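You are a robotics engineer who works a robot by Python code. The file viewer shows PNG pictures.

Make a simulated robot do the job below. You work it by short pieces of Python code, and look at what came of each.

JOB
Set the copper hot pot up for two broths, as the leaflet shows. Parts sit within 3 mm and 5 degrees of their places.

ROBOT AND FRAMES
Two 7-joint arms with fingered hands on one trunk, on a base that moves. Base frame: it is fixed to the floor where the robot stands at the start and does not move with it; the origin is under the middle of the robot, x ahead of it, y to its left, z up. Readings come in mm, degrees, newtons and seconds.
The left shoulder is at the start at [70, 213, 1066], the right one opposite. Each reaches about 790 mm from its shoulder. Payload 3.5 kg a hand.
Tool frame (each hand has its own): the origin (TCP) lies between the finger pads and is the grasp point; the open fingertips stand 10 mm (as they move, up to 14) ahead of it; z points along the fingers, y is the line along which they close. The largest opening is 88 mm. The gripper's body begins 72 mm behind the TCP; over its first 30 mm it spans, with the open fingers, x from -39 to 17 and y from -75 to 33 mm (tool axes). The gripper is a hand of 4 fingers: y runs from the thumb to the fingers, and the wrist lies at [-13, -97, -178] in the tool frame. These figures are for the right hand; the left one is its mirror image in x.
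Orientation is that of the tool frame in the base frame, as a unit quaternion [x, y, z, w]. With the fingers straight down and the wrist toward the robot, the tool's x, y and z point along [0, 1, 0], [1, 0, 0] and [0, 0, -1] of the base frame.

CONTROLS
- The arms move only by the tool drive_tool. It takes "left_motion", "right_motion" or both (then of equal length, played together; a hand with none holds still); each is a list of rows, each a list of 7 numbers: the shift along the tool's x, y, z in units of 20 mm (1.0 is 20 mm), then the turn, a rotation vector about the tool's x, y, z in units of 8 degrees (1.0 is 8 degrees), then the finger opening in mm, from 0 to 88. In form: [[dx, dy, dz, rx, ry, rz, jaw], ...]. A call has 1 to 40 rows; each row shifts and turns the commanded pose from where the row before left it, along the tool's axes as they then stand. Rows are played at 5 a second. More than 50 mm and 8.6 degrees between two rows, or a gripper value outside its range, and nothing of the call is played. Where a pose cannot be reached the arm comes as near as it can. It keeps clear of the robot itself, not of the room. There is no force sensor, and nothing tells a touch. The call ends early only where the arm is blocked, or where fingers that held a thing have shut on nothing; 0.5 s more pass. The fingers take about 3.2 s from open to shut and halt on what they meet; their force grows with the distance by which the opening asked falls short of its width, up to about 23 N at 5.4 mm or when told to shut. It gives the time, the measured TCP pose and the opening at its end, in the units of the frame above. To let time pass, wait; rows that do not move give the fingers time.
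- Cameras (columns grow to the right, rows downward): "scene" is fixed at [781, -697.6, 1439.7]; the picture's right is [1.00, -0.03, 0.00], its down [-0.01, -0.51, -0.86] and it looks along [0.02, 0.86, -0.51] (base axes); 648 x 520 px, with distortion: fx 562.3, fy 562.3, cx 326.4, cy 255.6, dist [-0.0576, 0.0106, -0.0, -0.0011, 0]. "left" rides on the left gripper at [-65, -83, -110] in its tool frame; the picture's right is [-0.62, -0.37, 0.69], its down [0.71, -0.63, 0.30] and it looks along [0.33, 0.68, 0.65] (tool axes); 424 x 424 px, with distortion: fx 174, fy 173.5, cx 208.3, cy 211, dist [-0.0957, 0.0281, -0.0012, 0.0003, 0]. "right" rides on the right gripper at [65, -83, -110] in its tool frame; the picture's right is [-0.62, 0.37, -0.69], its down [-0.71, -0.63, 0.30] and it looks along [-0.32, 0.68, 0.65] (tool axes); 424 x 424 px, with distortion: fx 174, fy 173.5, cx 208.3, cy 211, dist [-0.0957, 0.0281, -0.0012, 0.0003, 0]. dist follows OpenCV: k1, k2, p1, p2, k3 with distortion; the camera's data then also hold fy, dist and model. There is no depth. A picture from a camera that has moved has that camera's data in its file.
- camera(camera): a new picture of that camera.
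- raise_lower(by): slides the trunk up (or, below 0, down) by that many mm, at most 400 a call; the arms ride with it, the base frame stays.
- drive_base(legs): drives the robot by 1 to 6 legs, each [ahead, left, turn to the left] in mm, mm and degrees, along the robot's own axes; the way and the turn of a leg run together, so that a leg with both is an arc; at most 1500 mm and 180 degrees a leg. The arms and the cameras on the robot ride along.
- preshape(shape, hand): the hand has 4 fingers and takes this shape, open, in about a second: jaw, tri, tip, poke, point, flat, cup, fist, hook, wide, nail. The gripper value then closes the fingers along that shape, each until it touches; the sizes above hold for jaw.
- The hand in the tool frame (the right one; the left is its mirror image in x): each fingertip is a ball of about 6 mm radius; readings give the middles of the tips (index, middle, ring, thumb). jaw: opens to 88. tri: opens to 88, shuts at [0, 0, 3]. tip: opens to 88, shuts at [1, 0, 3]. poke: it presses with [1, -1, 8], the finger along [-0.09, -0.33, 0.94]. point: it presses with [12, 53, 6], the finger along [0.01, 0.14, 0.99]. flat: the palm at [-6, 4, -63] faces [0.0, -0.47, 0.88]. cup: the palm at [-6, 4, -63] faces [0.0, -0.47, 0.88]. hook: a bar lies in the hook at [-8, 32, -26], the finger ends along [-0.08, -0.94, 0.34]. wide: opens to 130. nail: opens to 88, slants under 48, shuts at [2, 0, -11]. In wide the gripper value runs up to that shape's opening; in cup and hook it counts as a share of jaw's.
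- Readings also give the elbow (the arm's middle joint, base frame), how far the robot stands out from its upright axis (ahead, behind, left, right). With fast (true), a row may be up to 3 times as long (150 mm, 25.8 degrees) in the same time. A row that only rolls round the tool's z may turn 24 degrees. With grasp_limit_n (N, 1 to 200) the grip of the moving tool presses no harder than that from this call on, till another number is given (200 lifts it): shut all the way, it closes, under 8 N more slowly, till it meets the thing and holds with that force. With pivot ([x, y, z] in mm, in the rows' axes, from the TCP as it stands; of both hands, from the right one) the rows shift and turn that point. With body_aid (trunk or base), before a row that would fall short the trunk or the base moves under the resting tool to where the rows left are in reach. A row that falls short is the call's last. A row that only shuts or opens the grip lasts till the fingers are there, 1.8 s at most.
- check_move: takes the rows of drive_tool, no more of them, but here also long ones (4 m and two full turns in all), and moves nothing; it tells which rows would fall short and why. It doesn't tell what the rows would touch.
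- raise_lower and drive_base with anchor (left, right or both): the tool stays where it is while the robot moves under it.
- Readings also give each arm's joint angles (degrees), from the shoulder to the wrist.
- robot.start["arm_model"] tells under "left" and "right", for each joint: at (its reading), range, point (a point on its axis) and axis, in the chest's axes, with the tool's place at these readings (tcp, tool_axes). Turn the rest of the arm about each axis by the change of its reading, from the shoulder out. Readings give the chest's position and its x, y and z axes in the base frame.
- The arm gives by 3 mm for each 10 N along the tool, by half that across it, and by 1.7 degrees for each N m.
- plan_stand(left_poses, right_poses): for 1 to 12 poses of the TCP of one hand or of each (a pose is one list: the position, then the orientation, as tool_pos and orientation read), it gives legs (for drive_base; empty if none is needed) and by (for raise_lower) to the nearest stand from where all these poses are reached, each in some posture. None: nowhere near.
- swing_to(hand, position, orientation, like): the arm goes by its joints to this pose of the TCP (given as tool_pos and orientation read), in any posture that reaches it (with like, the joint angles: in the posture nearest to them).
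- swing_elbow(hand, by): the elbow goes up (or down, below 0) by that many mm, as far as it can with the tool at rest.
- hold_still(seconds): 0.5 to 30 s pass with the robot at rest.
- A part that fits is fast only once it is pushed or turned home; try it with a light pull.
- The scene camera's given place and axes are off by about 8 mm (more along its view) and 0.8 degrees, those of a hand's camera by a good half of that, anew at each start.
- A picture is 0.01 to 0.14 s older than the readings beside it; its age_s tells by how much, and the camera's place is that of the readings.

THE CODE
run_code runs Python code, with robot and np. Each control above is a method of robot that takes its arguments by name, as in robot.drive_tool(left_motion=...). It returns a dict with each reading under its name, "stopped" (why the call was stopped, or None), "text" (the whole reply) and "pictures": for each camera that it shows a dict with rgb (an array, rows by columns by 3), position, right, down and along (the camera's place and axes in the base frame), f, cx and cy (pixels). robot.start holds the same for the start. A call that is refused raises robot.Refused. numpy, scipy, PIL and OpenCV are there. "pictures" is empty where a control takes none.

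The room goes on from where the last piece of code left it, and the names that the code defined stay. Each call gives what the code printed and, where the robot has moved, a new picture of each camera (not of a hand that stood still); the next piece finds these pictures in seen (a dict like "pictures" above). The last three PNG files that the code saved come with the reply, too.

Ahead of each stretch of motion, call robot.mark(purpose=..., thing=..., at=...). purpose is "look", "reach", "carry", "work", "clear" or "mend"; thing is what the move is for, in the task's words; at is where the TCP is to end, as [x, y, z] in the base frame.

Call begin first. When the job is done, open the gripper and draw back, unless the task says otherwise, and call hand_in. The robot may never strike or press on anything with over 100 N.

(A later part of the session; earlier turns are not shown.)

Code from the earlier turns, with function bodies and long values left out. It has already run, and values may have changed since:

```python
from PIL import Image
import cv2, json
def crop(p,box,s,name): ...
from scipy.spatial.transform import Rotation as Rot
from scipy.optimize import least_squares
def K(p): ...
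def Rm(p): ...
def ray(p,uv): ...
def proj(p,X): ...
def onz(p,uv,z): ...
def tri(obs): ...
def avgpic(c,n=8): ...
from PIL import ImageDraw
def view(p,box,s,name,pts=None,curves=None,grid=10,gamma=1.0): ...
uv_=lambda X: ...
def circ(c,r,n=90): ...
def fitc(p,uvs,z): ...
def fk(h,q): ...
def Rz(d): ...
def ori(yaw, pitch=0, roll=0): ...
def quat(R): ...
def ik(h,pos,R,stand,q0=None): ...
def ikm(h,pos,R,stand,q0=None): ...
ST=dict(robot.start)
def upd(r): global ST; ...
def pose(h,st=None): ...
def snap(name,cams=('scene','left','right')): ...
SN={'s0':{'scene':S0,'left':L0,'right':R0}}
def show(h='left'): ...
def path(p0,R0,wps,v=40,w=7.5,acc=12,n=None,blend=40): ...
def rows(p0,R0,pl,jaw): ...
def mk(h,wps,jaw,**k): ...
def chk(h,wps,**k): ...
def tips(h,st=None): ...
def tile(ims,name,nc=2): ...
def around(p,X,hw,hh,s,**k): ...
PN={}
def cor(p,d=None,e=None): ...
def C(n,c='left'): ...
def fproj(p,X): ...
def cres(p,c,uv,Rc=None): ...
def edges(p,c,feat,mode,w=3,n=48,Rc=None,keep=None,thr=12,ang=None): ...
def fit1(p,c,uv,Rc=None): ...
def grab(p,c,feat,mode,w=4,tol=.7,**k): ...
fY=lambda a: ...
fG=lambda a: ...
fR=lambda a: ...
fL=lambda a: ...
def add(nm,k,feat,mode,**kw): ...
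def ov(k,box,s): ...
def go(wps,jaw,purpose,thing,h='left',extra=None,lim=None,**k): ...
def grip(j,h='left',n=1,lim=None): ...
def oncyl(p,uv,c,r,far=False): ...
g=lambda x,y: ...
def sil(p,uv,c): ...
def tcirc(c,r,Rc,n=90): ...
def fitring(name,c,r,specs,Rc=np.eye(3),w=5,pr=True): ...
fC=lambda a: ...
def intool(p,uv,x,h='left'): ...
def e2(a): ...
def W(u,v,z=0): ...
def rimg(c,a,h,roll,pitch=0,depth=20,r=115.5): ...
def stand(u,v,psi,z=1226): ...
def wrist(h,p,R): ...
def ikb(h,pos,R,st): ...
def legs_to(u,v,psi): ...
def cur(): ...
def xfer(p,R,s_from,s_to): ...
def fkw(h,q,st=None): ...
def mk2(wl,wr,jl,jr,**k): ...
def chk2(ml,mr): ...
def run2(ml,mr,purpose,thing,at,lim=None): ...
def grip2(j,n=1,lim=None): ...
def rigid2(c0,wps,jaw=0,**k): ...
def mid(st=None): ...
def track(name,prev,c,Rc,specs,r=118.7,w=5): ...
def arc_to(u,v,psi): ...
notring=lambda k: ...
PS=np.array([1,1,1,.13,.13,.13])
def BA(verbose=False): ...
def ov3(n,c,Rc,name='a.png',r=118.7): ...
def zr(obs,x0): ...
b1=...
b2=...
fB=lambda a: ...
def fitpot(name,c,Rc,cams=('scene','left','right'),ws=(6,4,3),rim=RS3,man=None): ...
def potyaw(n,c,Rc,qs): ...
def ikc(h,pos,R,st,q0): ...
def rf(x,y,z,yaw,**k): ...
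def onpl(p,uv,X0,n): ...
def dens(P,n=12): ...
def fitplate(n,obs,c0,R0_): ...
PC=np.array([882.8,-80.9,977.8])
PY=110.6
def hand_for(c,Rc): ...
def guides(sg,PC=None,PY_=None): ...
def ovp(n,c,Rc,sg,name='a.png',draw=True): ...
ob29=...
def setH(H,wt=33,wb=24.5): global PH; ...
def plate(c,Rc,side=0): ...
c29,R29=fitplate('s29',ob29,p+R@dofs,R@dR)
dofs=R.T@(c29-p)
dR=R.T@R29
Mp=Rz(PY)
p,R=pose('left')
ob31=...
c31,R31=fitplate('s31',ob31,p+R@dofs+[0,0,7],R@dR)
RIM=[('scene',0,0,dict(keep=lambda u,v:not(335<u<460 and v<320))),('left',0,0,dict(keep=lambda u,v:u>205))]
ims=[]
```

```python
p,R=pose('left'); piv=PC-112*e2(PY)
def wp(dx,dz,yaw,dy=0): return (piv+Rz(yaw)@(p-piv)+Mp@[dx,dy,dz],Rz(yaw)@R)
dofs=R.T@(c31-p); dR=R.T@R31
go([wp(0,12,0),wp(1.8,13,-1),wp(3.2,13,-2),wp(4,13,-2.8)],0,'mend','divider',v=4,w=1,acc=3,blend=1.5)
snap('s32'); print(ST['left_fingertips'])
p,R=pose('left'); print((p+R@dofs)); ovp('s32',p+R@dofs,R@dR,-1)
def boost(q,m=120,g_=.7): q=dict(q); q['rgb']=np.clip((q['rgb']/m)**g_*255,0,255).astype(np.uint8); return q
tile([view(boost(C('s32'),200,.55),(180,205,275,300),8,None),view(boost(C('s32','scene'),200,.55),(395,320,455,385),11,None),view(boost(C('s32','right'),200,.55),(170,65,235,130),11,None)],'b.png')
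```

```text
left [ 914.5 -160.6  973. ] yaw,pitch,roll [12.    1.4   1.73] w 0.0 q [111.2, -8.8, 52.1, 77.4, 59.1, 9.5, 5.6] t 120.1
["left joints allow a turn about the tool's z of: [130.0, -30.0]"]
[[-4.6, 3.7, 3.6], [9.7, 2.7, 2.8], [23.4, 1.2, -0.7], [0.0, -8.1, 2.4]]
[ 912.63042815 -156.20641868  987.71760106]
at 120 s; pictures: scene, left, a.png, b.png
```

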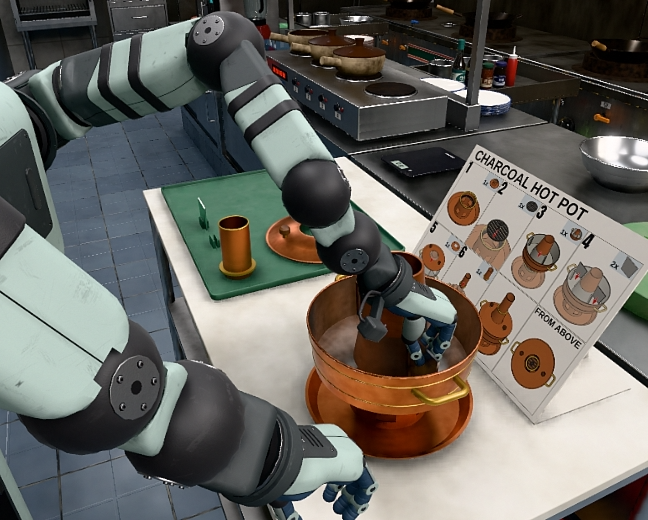

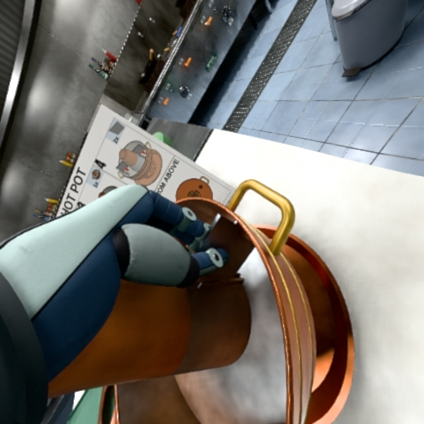

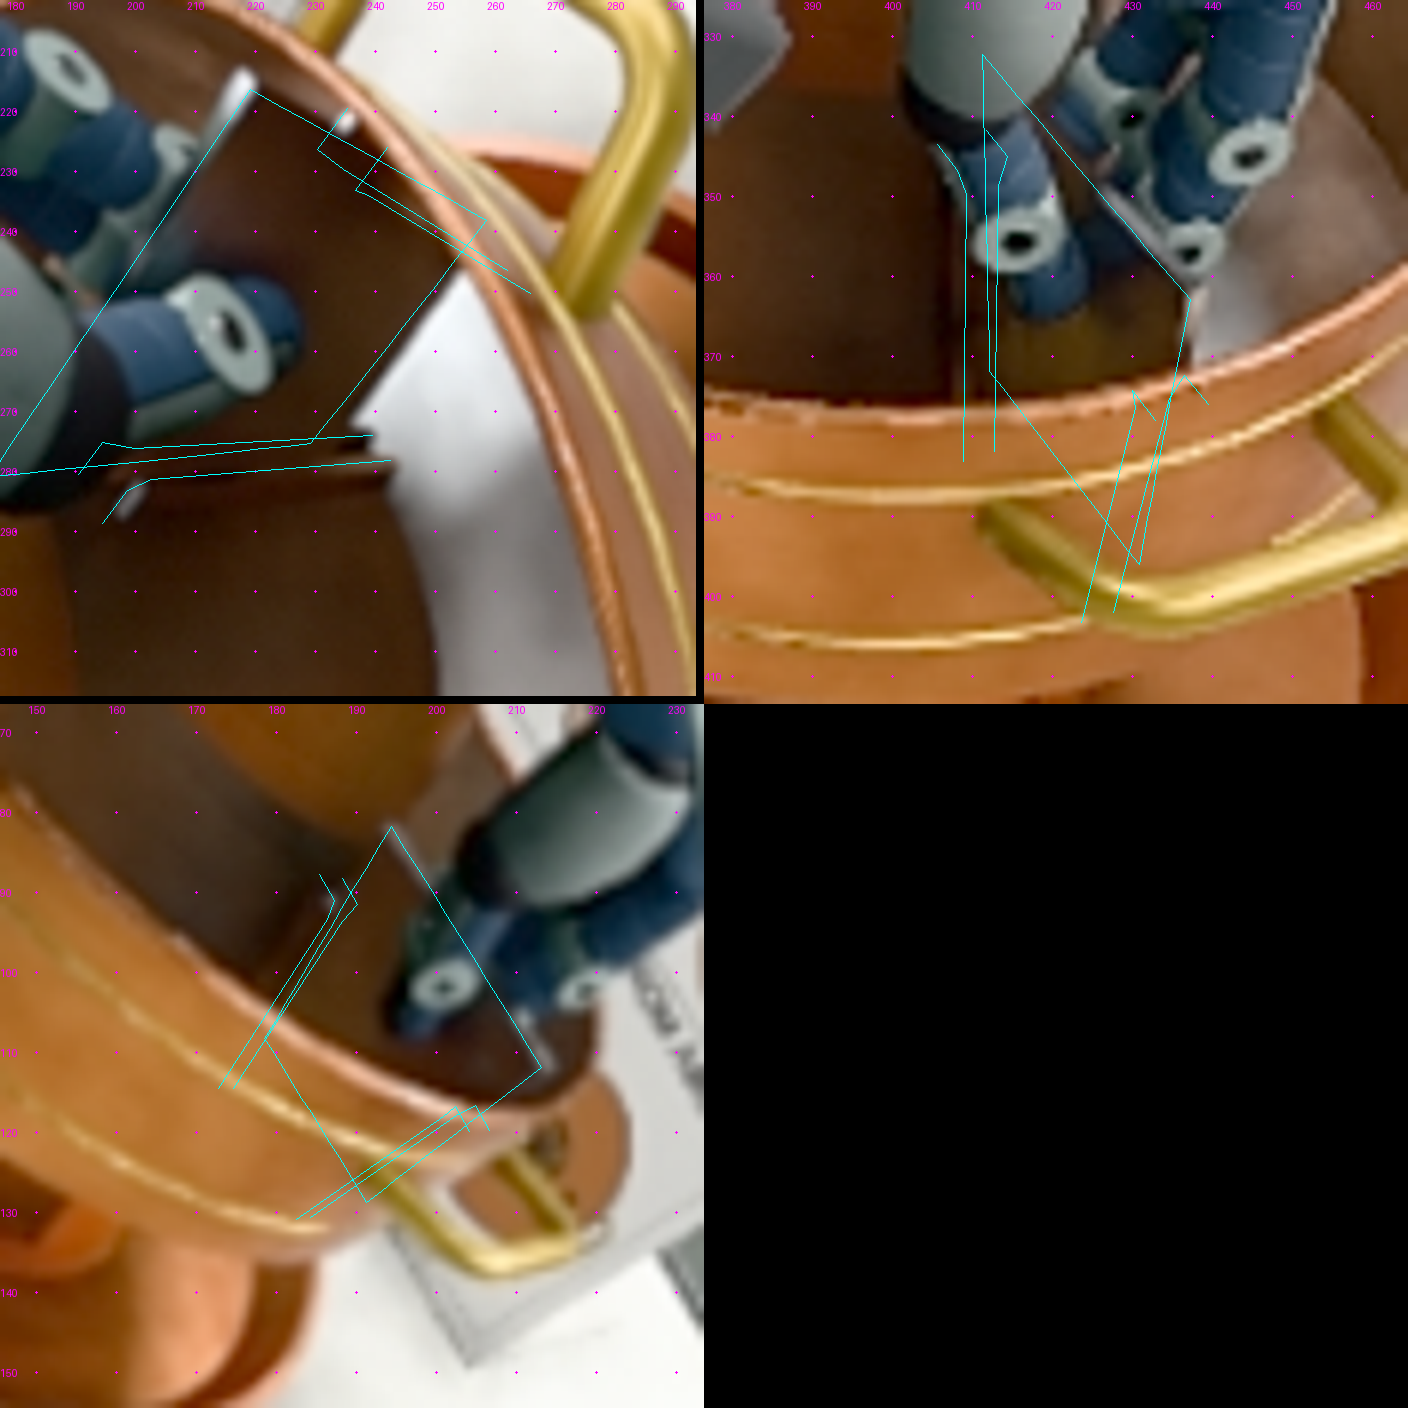

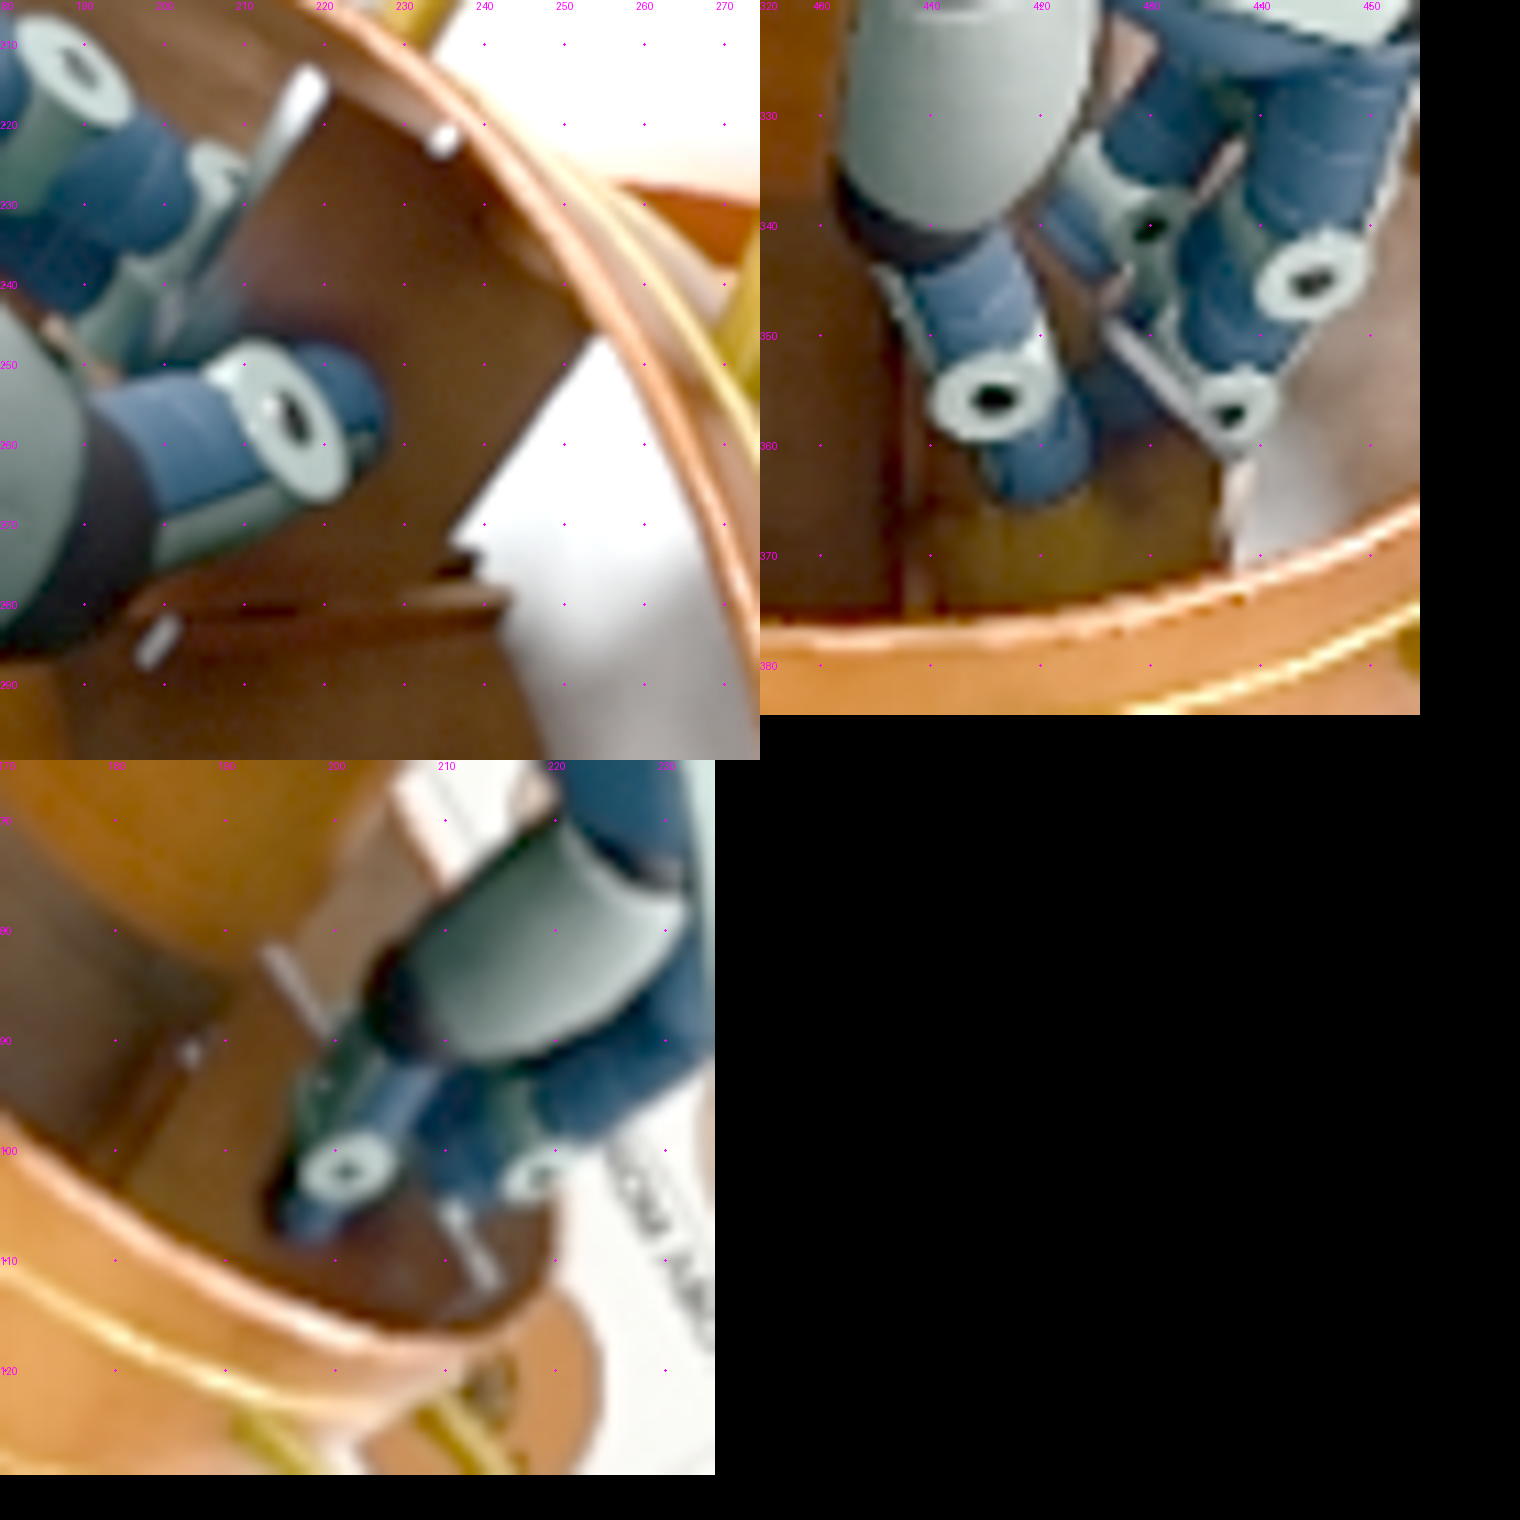

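```python
PC=np.array([882.9,-80.3,977.1])
def register(n,cam,pts_=(),keep=None,bands=True,w=4):
    k=(n,cam); e=np.zeros(6)
    for it in range(2):
        p=cor(SN[n][cam],None,e); d=p['position']-PC; a=np.degrees(np.arctan2(d[1],d[0])); sp=np.degrees(np.arccos(min(1,118/np.linalg.norm(d[:2]))))-12
        ob=[(np.r_[PC,118.6],edges(p,np.r_[PC,118.6],fL,'ridge',w,keep=keep,n=90,thr=14))]
        if sp>10 and bands: ob+=[(np.r_[PC+[0,0,b[0]],b[1]],edges(p,np.r_[PC+[0,0,b[0]],b[1]],fB,'ridge',3,ang=a+np.linspace(-sp,sp,25),thr=14)) for b in (b1,b2)]
        ob=[o for o in ob if len(o[1])]
        def f(e):
            p=cor(SN[n][cam],None,e); return np.concatenate([cres(p,c,uv)*.6 for c,uv in ob]+[fproj(p,PC+Rz(PY)@X)[0]-uv for X,uv in pts_]+[e/PS*.25])
        s=least_squares(f,e,loss='soft_l1',f_scale=.5); e=s.x
    PN[k]=e; print(k,e.round(2),[len(o[1]) for o in ob],s.fun[-6-2*len(pts_):-6].round(1))
PY=110.9
kl=lambda u,v:u>205
register('s29','left',[([-111.5,-4.7,-10.5],(264.8,239)),([-111.5,4.7,-10.5],(271.3,245)),([-49.3,4.7,-10.5],(234.3,286.2))],kl)
register('s30','left',[([-111.5,-4.7,-10.5],(245.3,231.5)),([-111.5,4.7,-10.5],(251.2,238.2)),([-49.3,4.7,-10.5],(210.8,286.5))],kl)
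register('s32','left',[([-49.3,4.7,-10.5],(199.2,284.8))],kl)
register('s31','left',[],kl)
for n,q in (('s29',(186.3,90)),('s30',(186.2,90.3)),('s31',(186.6,90.6)),('s32',(186.5,90.6))): register(n,'right',[([-49.3,4.7,-10.5],q)])
rep=lambda c,R:print(((plate(c,R)-PC)@Rz(PY))[:4].round(1).tolist())
print([(Rz(-PY)@(onz(C('s25','scene'),q,PC[2]-10.5)-PC)).round(1) for q in [(406.5,344.8),(413.3,343.7),(356.3,281.7),(361.8,280.6)]])
print([(Rz(-PY)@(onz(C(n),q,PC[2]-68)-PC)).round(1) for n,q in [('s29',(261.7,276.9)),('s29',(265.3,281)),('s30',(246.5,276.5)),('s30',(250.5,280.8)),('s32',(239.5,274)),('s32',(243,278.7))]])
ob29b=ob29[:4]+ob29[5:]+[('left',('BL','TL'),(220,282)),('left',('BL','TL'),(200,283.3)),('scene',('BL','TL'),(410.9,340))]
ob32=[('left','TRm',(219,213.8)),('left',('TRm','TLm'),(200.5,244)),('left',('BR','BL'),(254,247)),('left',('BR','BL'),(236.5,271)),('left',('TR','BR'),(230,221.3)),
('scene','TRm',(438,361)),('scene',('TRm','TLm'),(427,349.5)),('scene',('TRb','BRb'),(437.8,370)),('right','TLm',(193.8,81.2)),('right','TRm',(214.3,112.7))]
for H in ((60.5,33,25),(60.5,33.7,25.7)):
    setH(*H)
    c29,R29=fitplate('s29',ob29b,c29,R29); rep(c29,R29)
    c31,R31=fitplate('s31',ob31,c31,R31); rep(c31,R31)
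    c32,R32=fitplate('s32',ob32,p+R@dofs,R@dR); rep(c32,R32)
for n in ('s29','s30','s31','s32'): print(n,(Rz(-PY)@(C(n)['position']-PC)).round(1),(Rz(-PY)@(pose('left',SN[n]['left']['st'])[0]-PC)).round(1))
```

```text
('s29', 'left') [-1.11 -0.7   1.06  0.17  0.22  0.15] [10, 22, 13] [ 0.2 -0.3 -0.3 -0.2 -0.5  0.1]
('s30', 'left') [-0.82 -0.29  2.6   0.12  0.07  0.1 ] [7, 16, 16] [-0.1 -0.2  0.3 -0.1 -0.  -0.3]
('s32', 'left') [-0.6   0.06  2.78  0.02  0.04  0.05] [9, 14, 14] [-0.1 -0.1]
('s31', 'left') [-2.1  -0.57  2.06  0.06 -0.02  0.08] [10, 14, 15] []
('s29', 'right') [ 0.34  0.42  0.29 -0.01  0.04  0.01] [19, 12, 11] [0.6 0.3]
('s30', 'right') [0.59 0.89 0.34 0.02 0.17 0.02] [22, 12, 11] [1.  0.1]
('s31', 'right') [ 0.8   2.5   1.31 -0.01  0.19  0.02] [20, 9, 10] [1.  0.1]
('s32', 'right') [ 0.13  1.07  0.36 -0.    0.13  0.06] [23, 11, 11] [ 0.6 -0.3]
[array([-47.9,   5.2, -10.5]), array([-49.4,  -4.1, -10.5]), array([112.7,   4.8, -10.5]), array([112.3,  -4.3, -10.5])]
[array([-58.7,  -3.5, -68. ]), array([-59.1,   3.6, -68. ]), array([-58.3,  -3. , -68. ]), array([-59.3,   4.2, -68. ]), array([-59. ,  -3.3, -68. ]), array([-59. ,   3.5, -68. ])]
plate [ 910.3 -156.2 1036.1] ypr [21.8 -0.4 -0.9] sd [0.3 0.4 0.4 0.3 0.3 0.4] res [-0.3 -0.5 -0.1  0.7  0.6  0.6  0.1 -0.4  0.2  0.3  0.6  0.1  0.1  0.2 -0.3  0.2 -0.8  0.4  0.3 -0.   0.1 -0.2  0.4]
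[[-113.7, 0.9, 59.5], [-106.7, 1.5, -1.1], [-56.7, 2.3, -1.9], [-47.7, 2.0, 58.5]]
plate [ 911.2 -155.8  979.9] ypr [22.4  0.8 -1.9] sd [0.7 1.3 0.9 0.6 1.6 1.7] res [-0.5  0.   0.2 -0.2  0.1  0.4 -0.1  0.   0.5]
[[-113.6, -0.3, 3.9], [-107.6, -1.0, -56.8], [-57.6, 0.3, -58.5], [-47.7, 1.3, 1.7]]
plate [ 910.6 -157.3  990. ] ypr [23.6  0.6 -2.2] sd [0.5 0.4 0.6 0.5 0.8 0.9] res [-0.1  0.6 -0.5  0.3 -0.3 -0.1  0.6  0.4  0.   0.1  1.1  0.2  0.7 -0.8]
[[-114.8, 0.1, 14.2], [-109.1, -0.3, -46.6], [-59.2, 2.1, -48.5], [-48.9, 3.2, 11.6]]
plate [ 910.6 -155.3 1035.8] ypr [20.8 -0.7 -1.2] sd [0.3 0.4 0.4 0.3 0.3 0.3] res [-0.3 -0.4 -0.   0.7  0.8  0.6  0.3 -0.3  0.2  0.4  0.6  0.4  0.2  0.4 -0.3 -0.1 -1.2  0.3  0.3 -0.1 -0.1 -0.2  0.4]
[[-113.6, 0.9, 59.4], [-106.9, 1.6, -1.3], [-55.5, 1.6, -2.3], [-46.2, 0.8, 58.0]]
plate [ 911.5 -156.5  979.9] ypr [22.4  0.8 -1.9] sd [0.7 1.3 0.9 0.6 1.6 1.7] res [-0.5  0.   0.2 -0.2  0.1  0.4 -0.1  0.   0.5]
[[-115.0, -0.4, 3.9], [-109.0, -1.0, -56.8], [-57.6, 0.3, -58.5], [-47.7, 1.3, 1.7]]
plate [ 910.8 -156.5  989.6] ypr [22.5  0.3 -3. ] sd [0.5 0.4 0.6 0.5 0.7 0.9] res [-0.1  0.7 -0.4  0.1 -0.2 -0.3  0.6  0.4  0.1  0.   0.7 -0.   0.7 -0.8]
[[-114.8, 0.1, 14.2], [-110.0, -0.1, -46.6], [-58.7, 1.4, -49.3], [-47.5, 2.0, 10.7]]
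s29 [-148.2   85.7  151.7] [-89.    0.6  51. ]
s30 [-147.7   84.9  115.7] [-89.1  -1.1  14. ]
s31 [-146.1   84.8   88.1] [-86.9  -1.3 -13.2]
s32 [-140.9   86.9   98.3] [-86.3  -0.9  -4.1]
at 120 s; pictures: none, as the robot has not moved
```

```python
def rect(n,cam,sg=-1,zs=(-72,15),ys=(-9,12),s=12,m=90):
    # picture rectified onto the plane of the inner guides' front faces
    z=np.arange(zs[1],zs[0],-1/s); y=np.arange(ys[0],ys[1],1/s); Y,Zz=np.meshgrid(y,z); X=sg*(59-0.128*(Zz+68))
    p=C(n,cam); uv=fproj(p,np.c_[X.ravel(),Y.ravel(),Zz.ravel()]@Rz(PY).T+PC).astype(np.float32)
    a=cv2.remap(p['rgb'],uv[:,0].reshape(Y.shape),uv[:,1].reshape(Y.shape),cv2.INTER_CUBIC); im=Image.fromarray(np.clip((a/m)**.8*255,0,255).astype(np.uint8)); d=ImageDraw.Draw(im)
    for yy in range(ys[0]+1,ys[1],2): d.text(((yy-ys[0])*s-3,0),str(yy),fill=(0,255,255)); d.line(((yy-ys[0])*s,12,(yy-ys[0])*s,20),fill=(0,255,255))
    for zz in range(-70,zs[1],10):
        d.text((0,(zs[1]-zz)*s-5),str(zz),fill=(0,255,255))
        for yy in (-2,2): d.point(((yy-ys[0])*s,(zs[1]-zz)*s),fill=(0,255,255)); d.ellipse(((yy-ys[0])*s-1,(zs[1]-zz)*s-1,(yy-ys[0])*s+1,(zs[1]-zz)*s+1),fill=(0,255,255))
    return im
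tile([rect('s29','left',m=130),rect('s30','left'),rect('s31','left',m=60),rect('s32','left',m=60),rect('s29','scene'),rect('s32','scene',m=50)],'a.png',6)
```

```text
at 120 s; pictures: a.png
```

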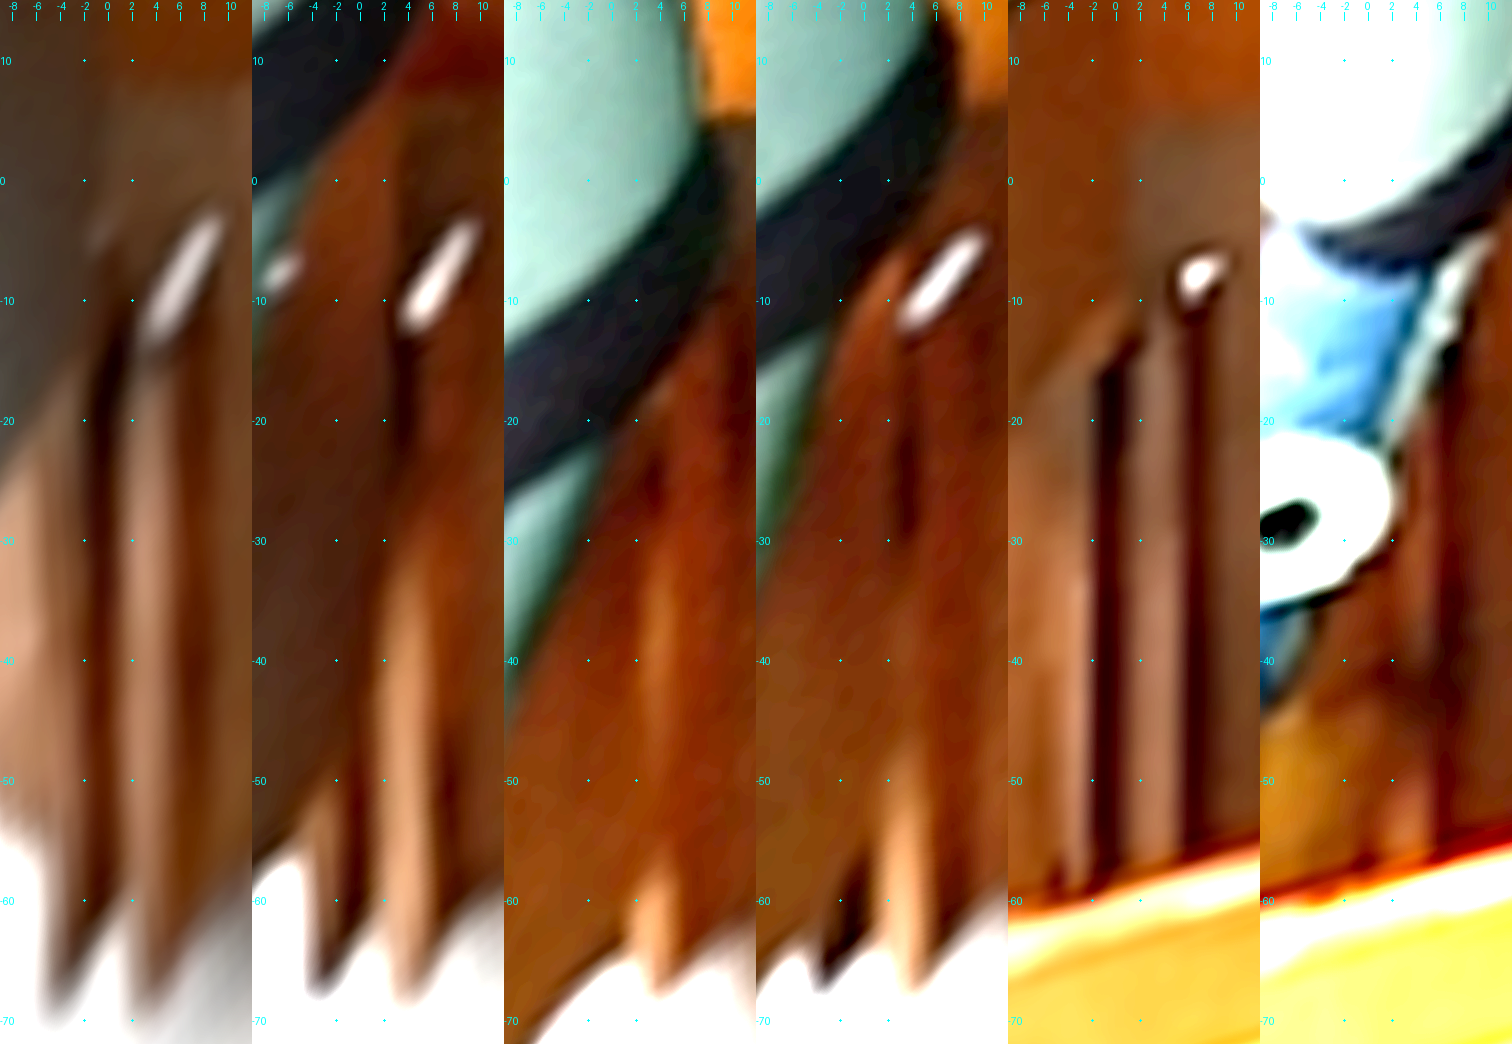

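```python
setH(60.5,33,25); p,R=pose('left'); c32,R32=fitplate('s32',ob32,c32,R32); dofs=R.T@(c32-p); dR=R.T@R32; Mp=Rz(PY); piv=PC-112*e2(PY)
def wp(dx,dz,yaw,roll=0,dy=0): return (piv+Rz(yaw)@(p-piv)+Mp@[dx,dy,dz],Rot.from_rotvec(Mp@[0,-roll,0],degrees=True).as_matrix()@Rz(yaw)@R)
w_=wp(1,0,-2.9,2.4); rep(w_[0]+w_[1]@dofs,w_[1]@dR)
go([wp(0,0,-1.5,0.8),w_],0,'mend','divider',v=4,w=1,acc=3,blend=1.5)
snap('s33'); print(ST['left_fingertips'])
register('s33','left',[],kl); register('s33','right',[])
tile([view(boost(C('s33'),200,.55),(180,205,275,300),8,None),view(boost(C('s33','scene'),200,.55),(395,320,455,385),11,None),view(boost(C('s33','right'),200,.55),(170,65,235,130),11,None)],'b.png')
tile([rect('s32','left',m=60),rect('s33','left',m=60),rect('s32','scene',m=50),rect('s33','scene',m=50)],'a.png',4)
```

```text
plate [ 910.6 -157.4  990. ] ypr [23.7  0.6 -2.2] sd [0.5 0.4 0.6 0.5 0.8 0.9] res [-0.1  0.6 -0.5  0.3 -0.3 -0.1  0.6  0.4 -0.   0.1  1.1  0.2  0.7 -0.8]
[[-114.5, 0.2, 13.0], [-106.3, -0.4, -47.5], [-56.3, -0.6, -47.3], [-48.5, 0.0, 13.2]]
left [ 914.6 -156.6  972.6] yaw,pitch,roll [8.97 1.06 4.22] w 0.0 q [111.4, -9.2, 51.0, 76.8, 58.1, 8.3, 1.6] t 121.8
["left joints allow a turn about the tool's z of: [120.0, -30.0]"]
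[[-4.6, 3.7, 3.6], [9.0, 2.3, 3.2], [23.4, 1.2, -0.7], [0.0, -8.1, 2.4]]
('s33', 'left') [-1.34 -0.45  2.05  0.01 -0.04  0.1 ] [11, 15, 15] []
('s33', 'right') [-0.22  1.57  1.05 -0.07  0.24  0.  ] [22, 11, 8] []
at 122 s; pictures: scene, left, b.png, a.png
```

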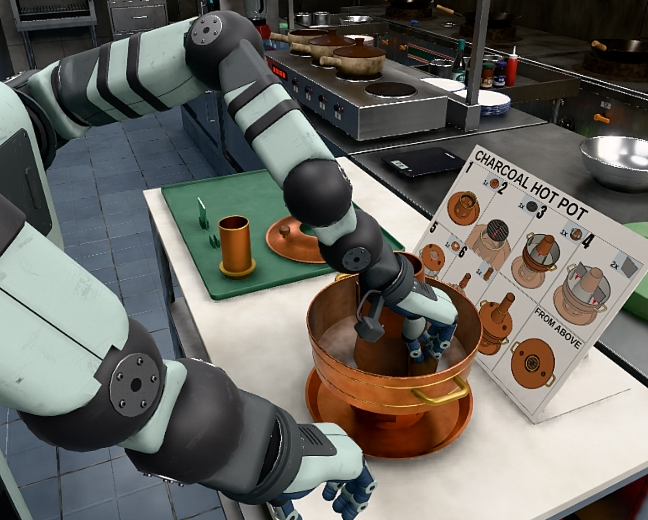

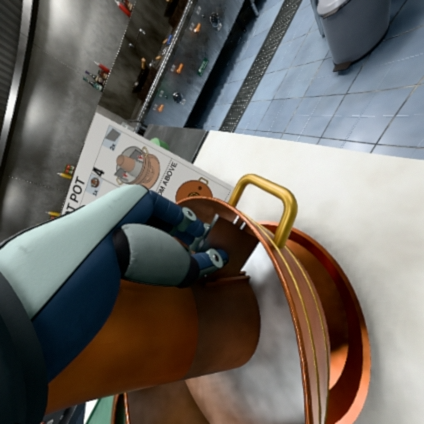

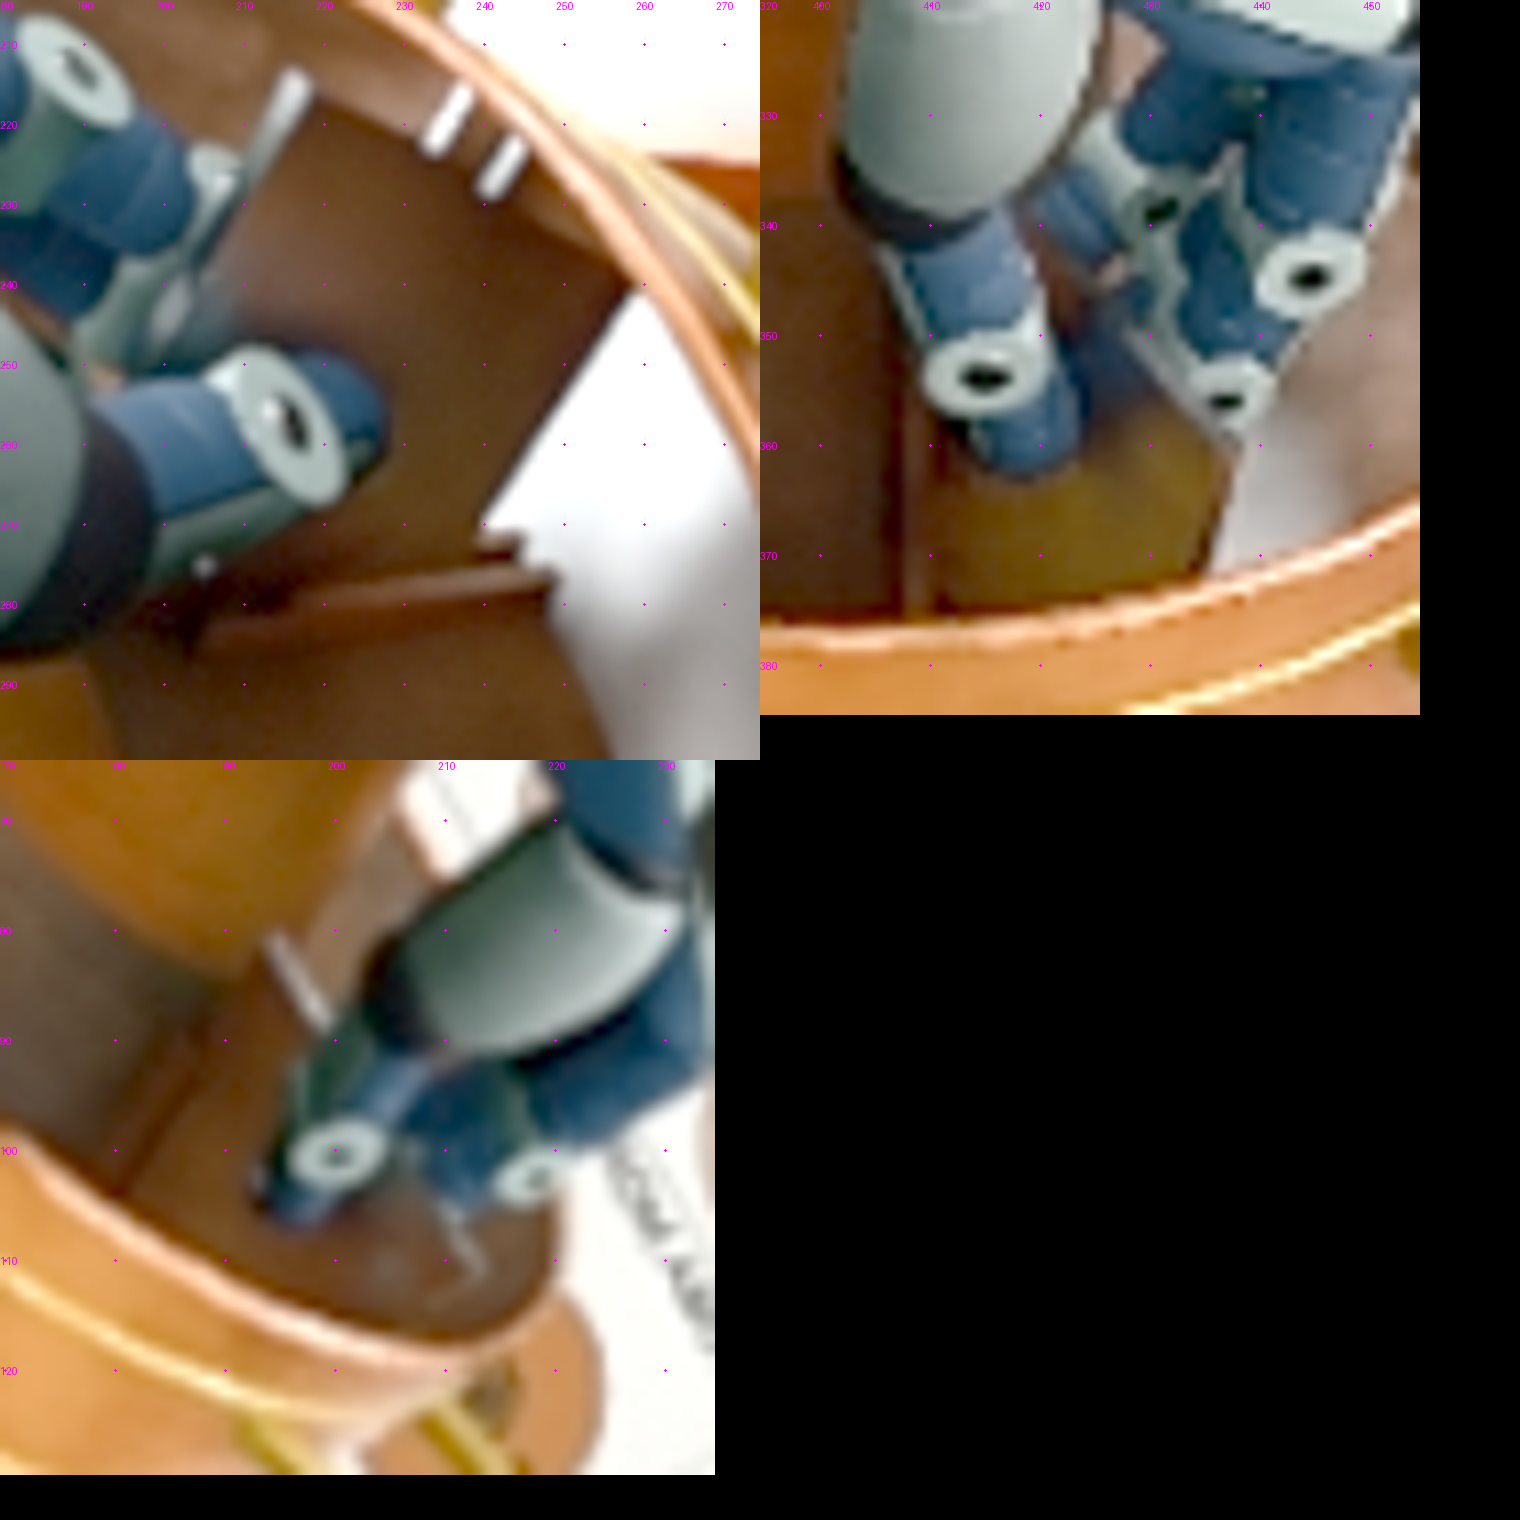

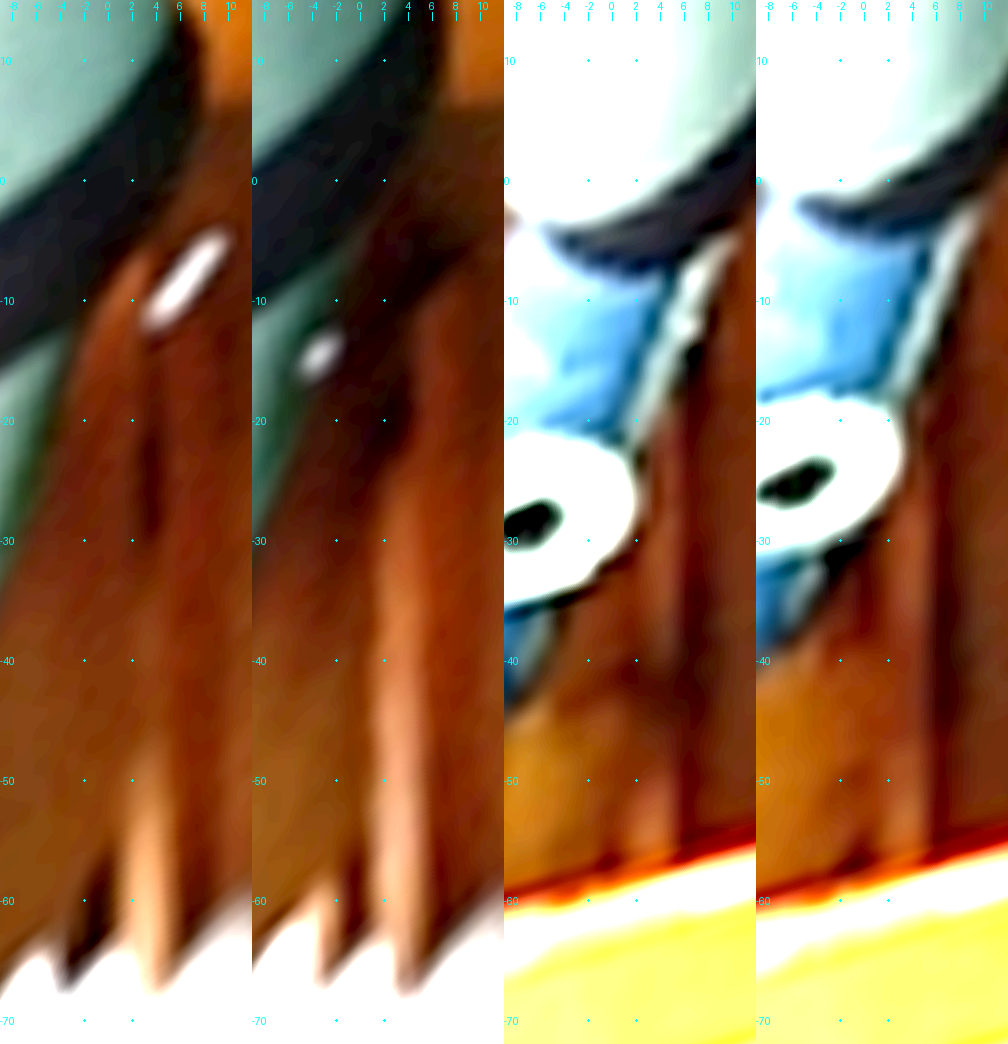

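```python
p,R=pose('left')
ob33=[('left','TRm',(217.2,214)),('left',('TRm','TLm'),(200.5,244)),('left',('BR','BL'),(258.7,241)),('left',('BR','BL'),(239.7,269.7)),('left',('TR','BR'),(230,221.8)),
('scene','TRm',(437.7,360)),('scene',('TRm','TLm'),(430,352)),('scene',('TR','BR'),(435,370)),('right','TLm',(194,80.2)),('right','TRm',(213.3,111.3))]
c33,R33=fitplate('s33',ob33,p+R@dofs,R@dR); rep(c33,R33)
pl_=((plate(c33,R33)-PC)@Rz(PY))[:4]
if abs(pl_[2,1])<1.3 and abs(pl_[3,1])<1.6:
    dofs=R.T@(c33-p); dR=R.T@R33
    go([(p+Mp@[1.0,0,-5],R),(p+Mp@[1.2,0,-21.5],R)],0,'carry','divider',v=5,acc=3,blend=2)
    snap('s34'); print(ST['left_fingertips'],ST['chest axes'])
    register('s34','left',[],kl); register('s34','right',[])
    tile([view(boost(C('s34'),200,.55),(180,205,275,300),8,None),view(boost(C('s34','scene'),200,.55),(395,320,455,385),11,None),view(boost(C('s34','right'),200,.55),(170,65,235,130),11,None)],'b.png')
```

```text
plate [ 911.5 -152.1  988.2] ypr [22.8 -0.7 -0.9] sd [0.5 0.5 0.6 0.5 0.8 0.9] res [-0.1  0.6 -0.6  0.4 -0.4  0.   0.4  0.1  0.4  0.4  1.   0.3  0.8  0.1]
[[-110.3, -2.2, 11.6], [-103.3, -1.2, -49.0], [-53.3, 0.4, -49.7], [-44.3, -0.0, 10.6]]
left [ 914.3 -156.7  955.4] yaw,pitch,roll [9.12 1.32 4.28] w 0.0 q [109.2, -9.9, 49.6, 75.7, 56.8, 9.7, 1.8] t 123.2
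["left joints allow a turn about the tool's z of: [120.0, -30.0]"]
[[-4.6, 3.7, 3.6], [9.0, 2.3, 3.2], [23.4, 1.2, -0.7], [1.8, -7.5, 2.1]] [[0.9981, 0.0622, -0.0017], [-0.0622, 0.9981, 0.0017], [0.0018, -0.0016, 1.0]]
('s34', 'left') [-0.49  0.17  2.47  0.01  0.03  0.01] [9, 14, 14] []
('s34', 'right') [ 0.18  0.95  0.43 -0.01  0.11  0.  ] [18, 10, 11] []
at 123 s; pictures: scene, left, b.png
```

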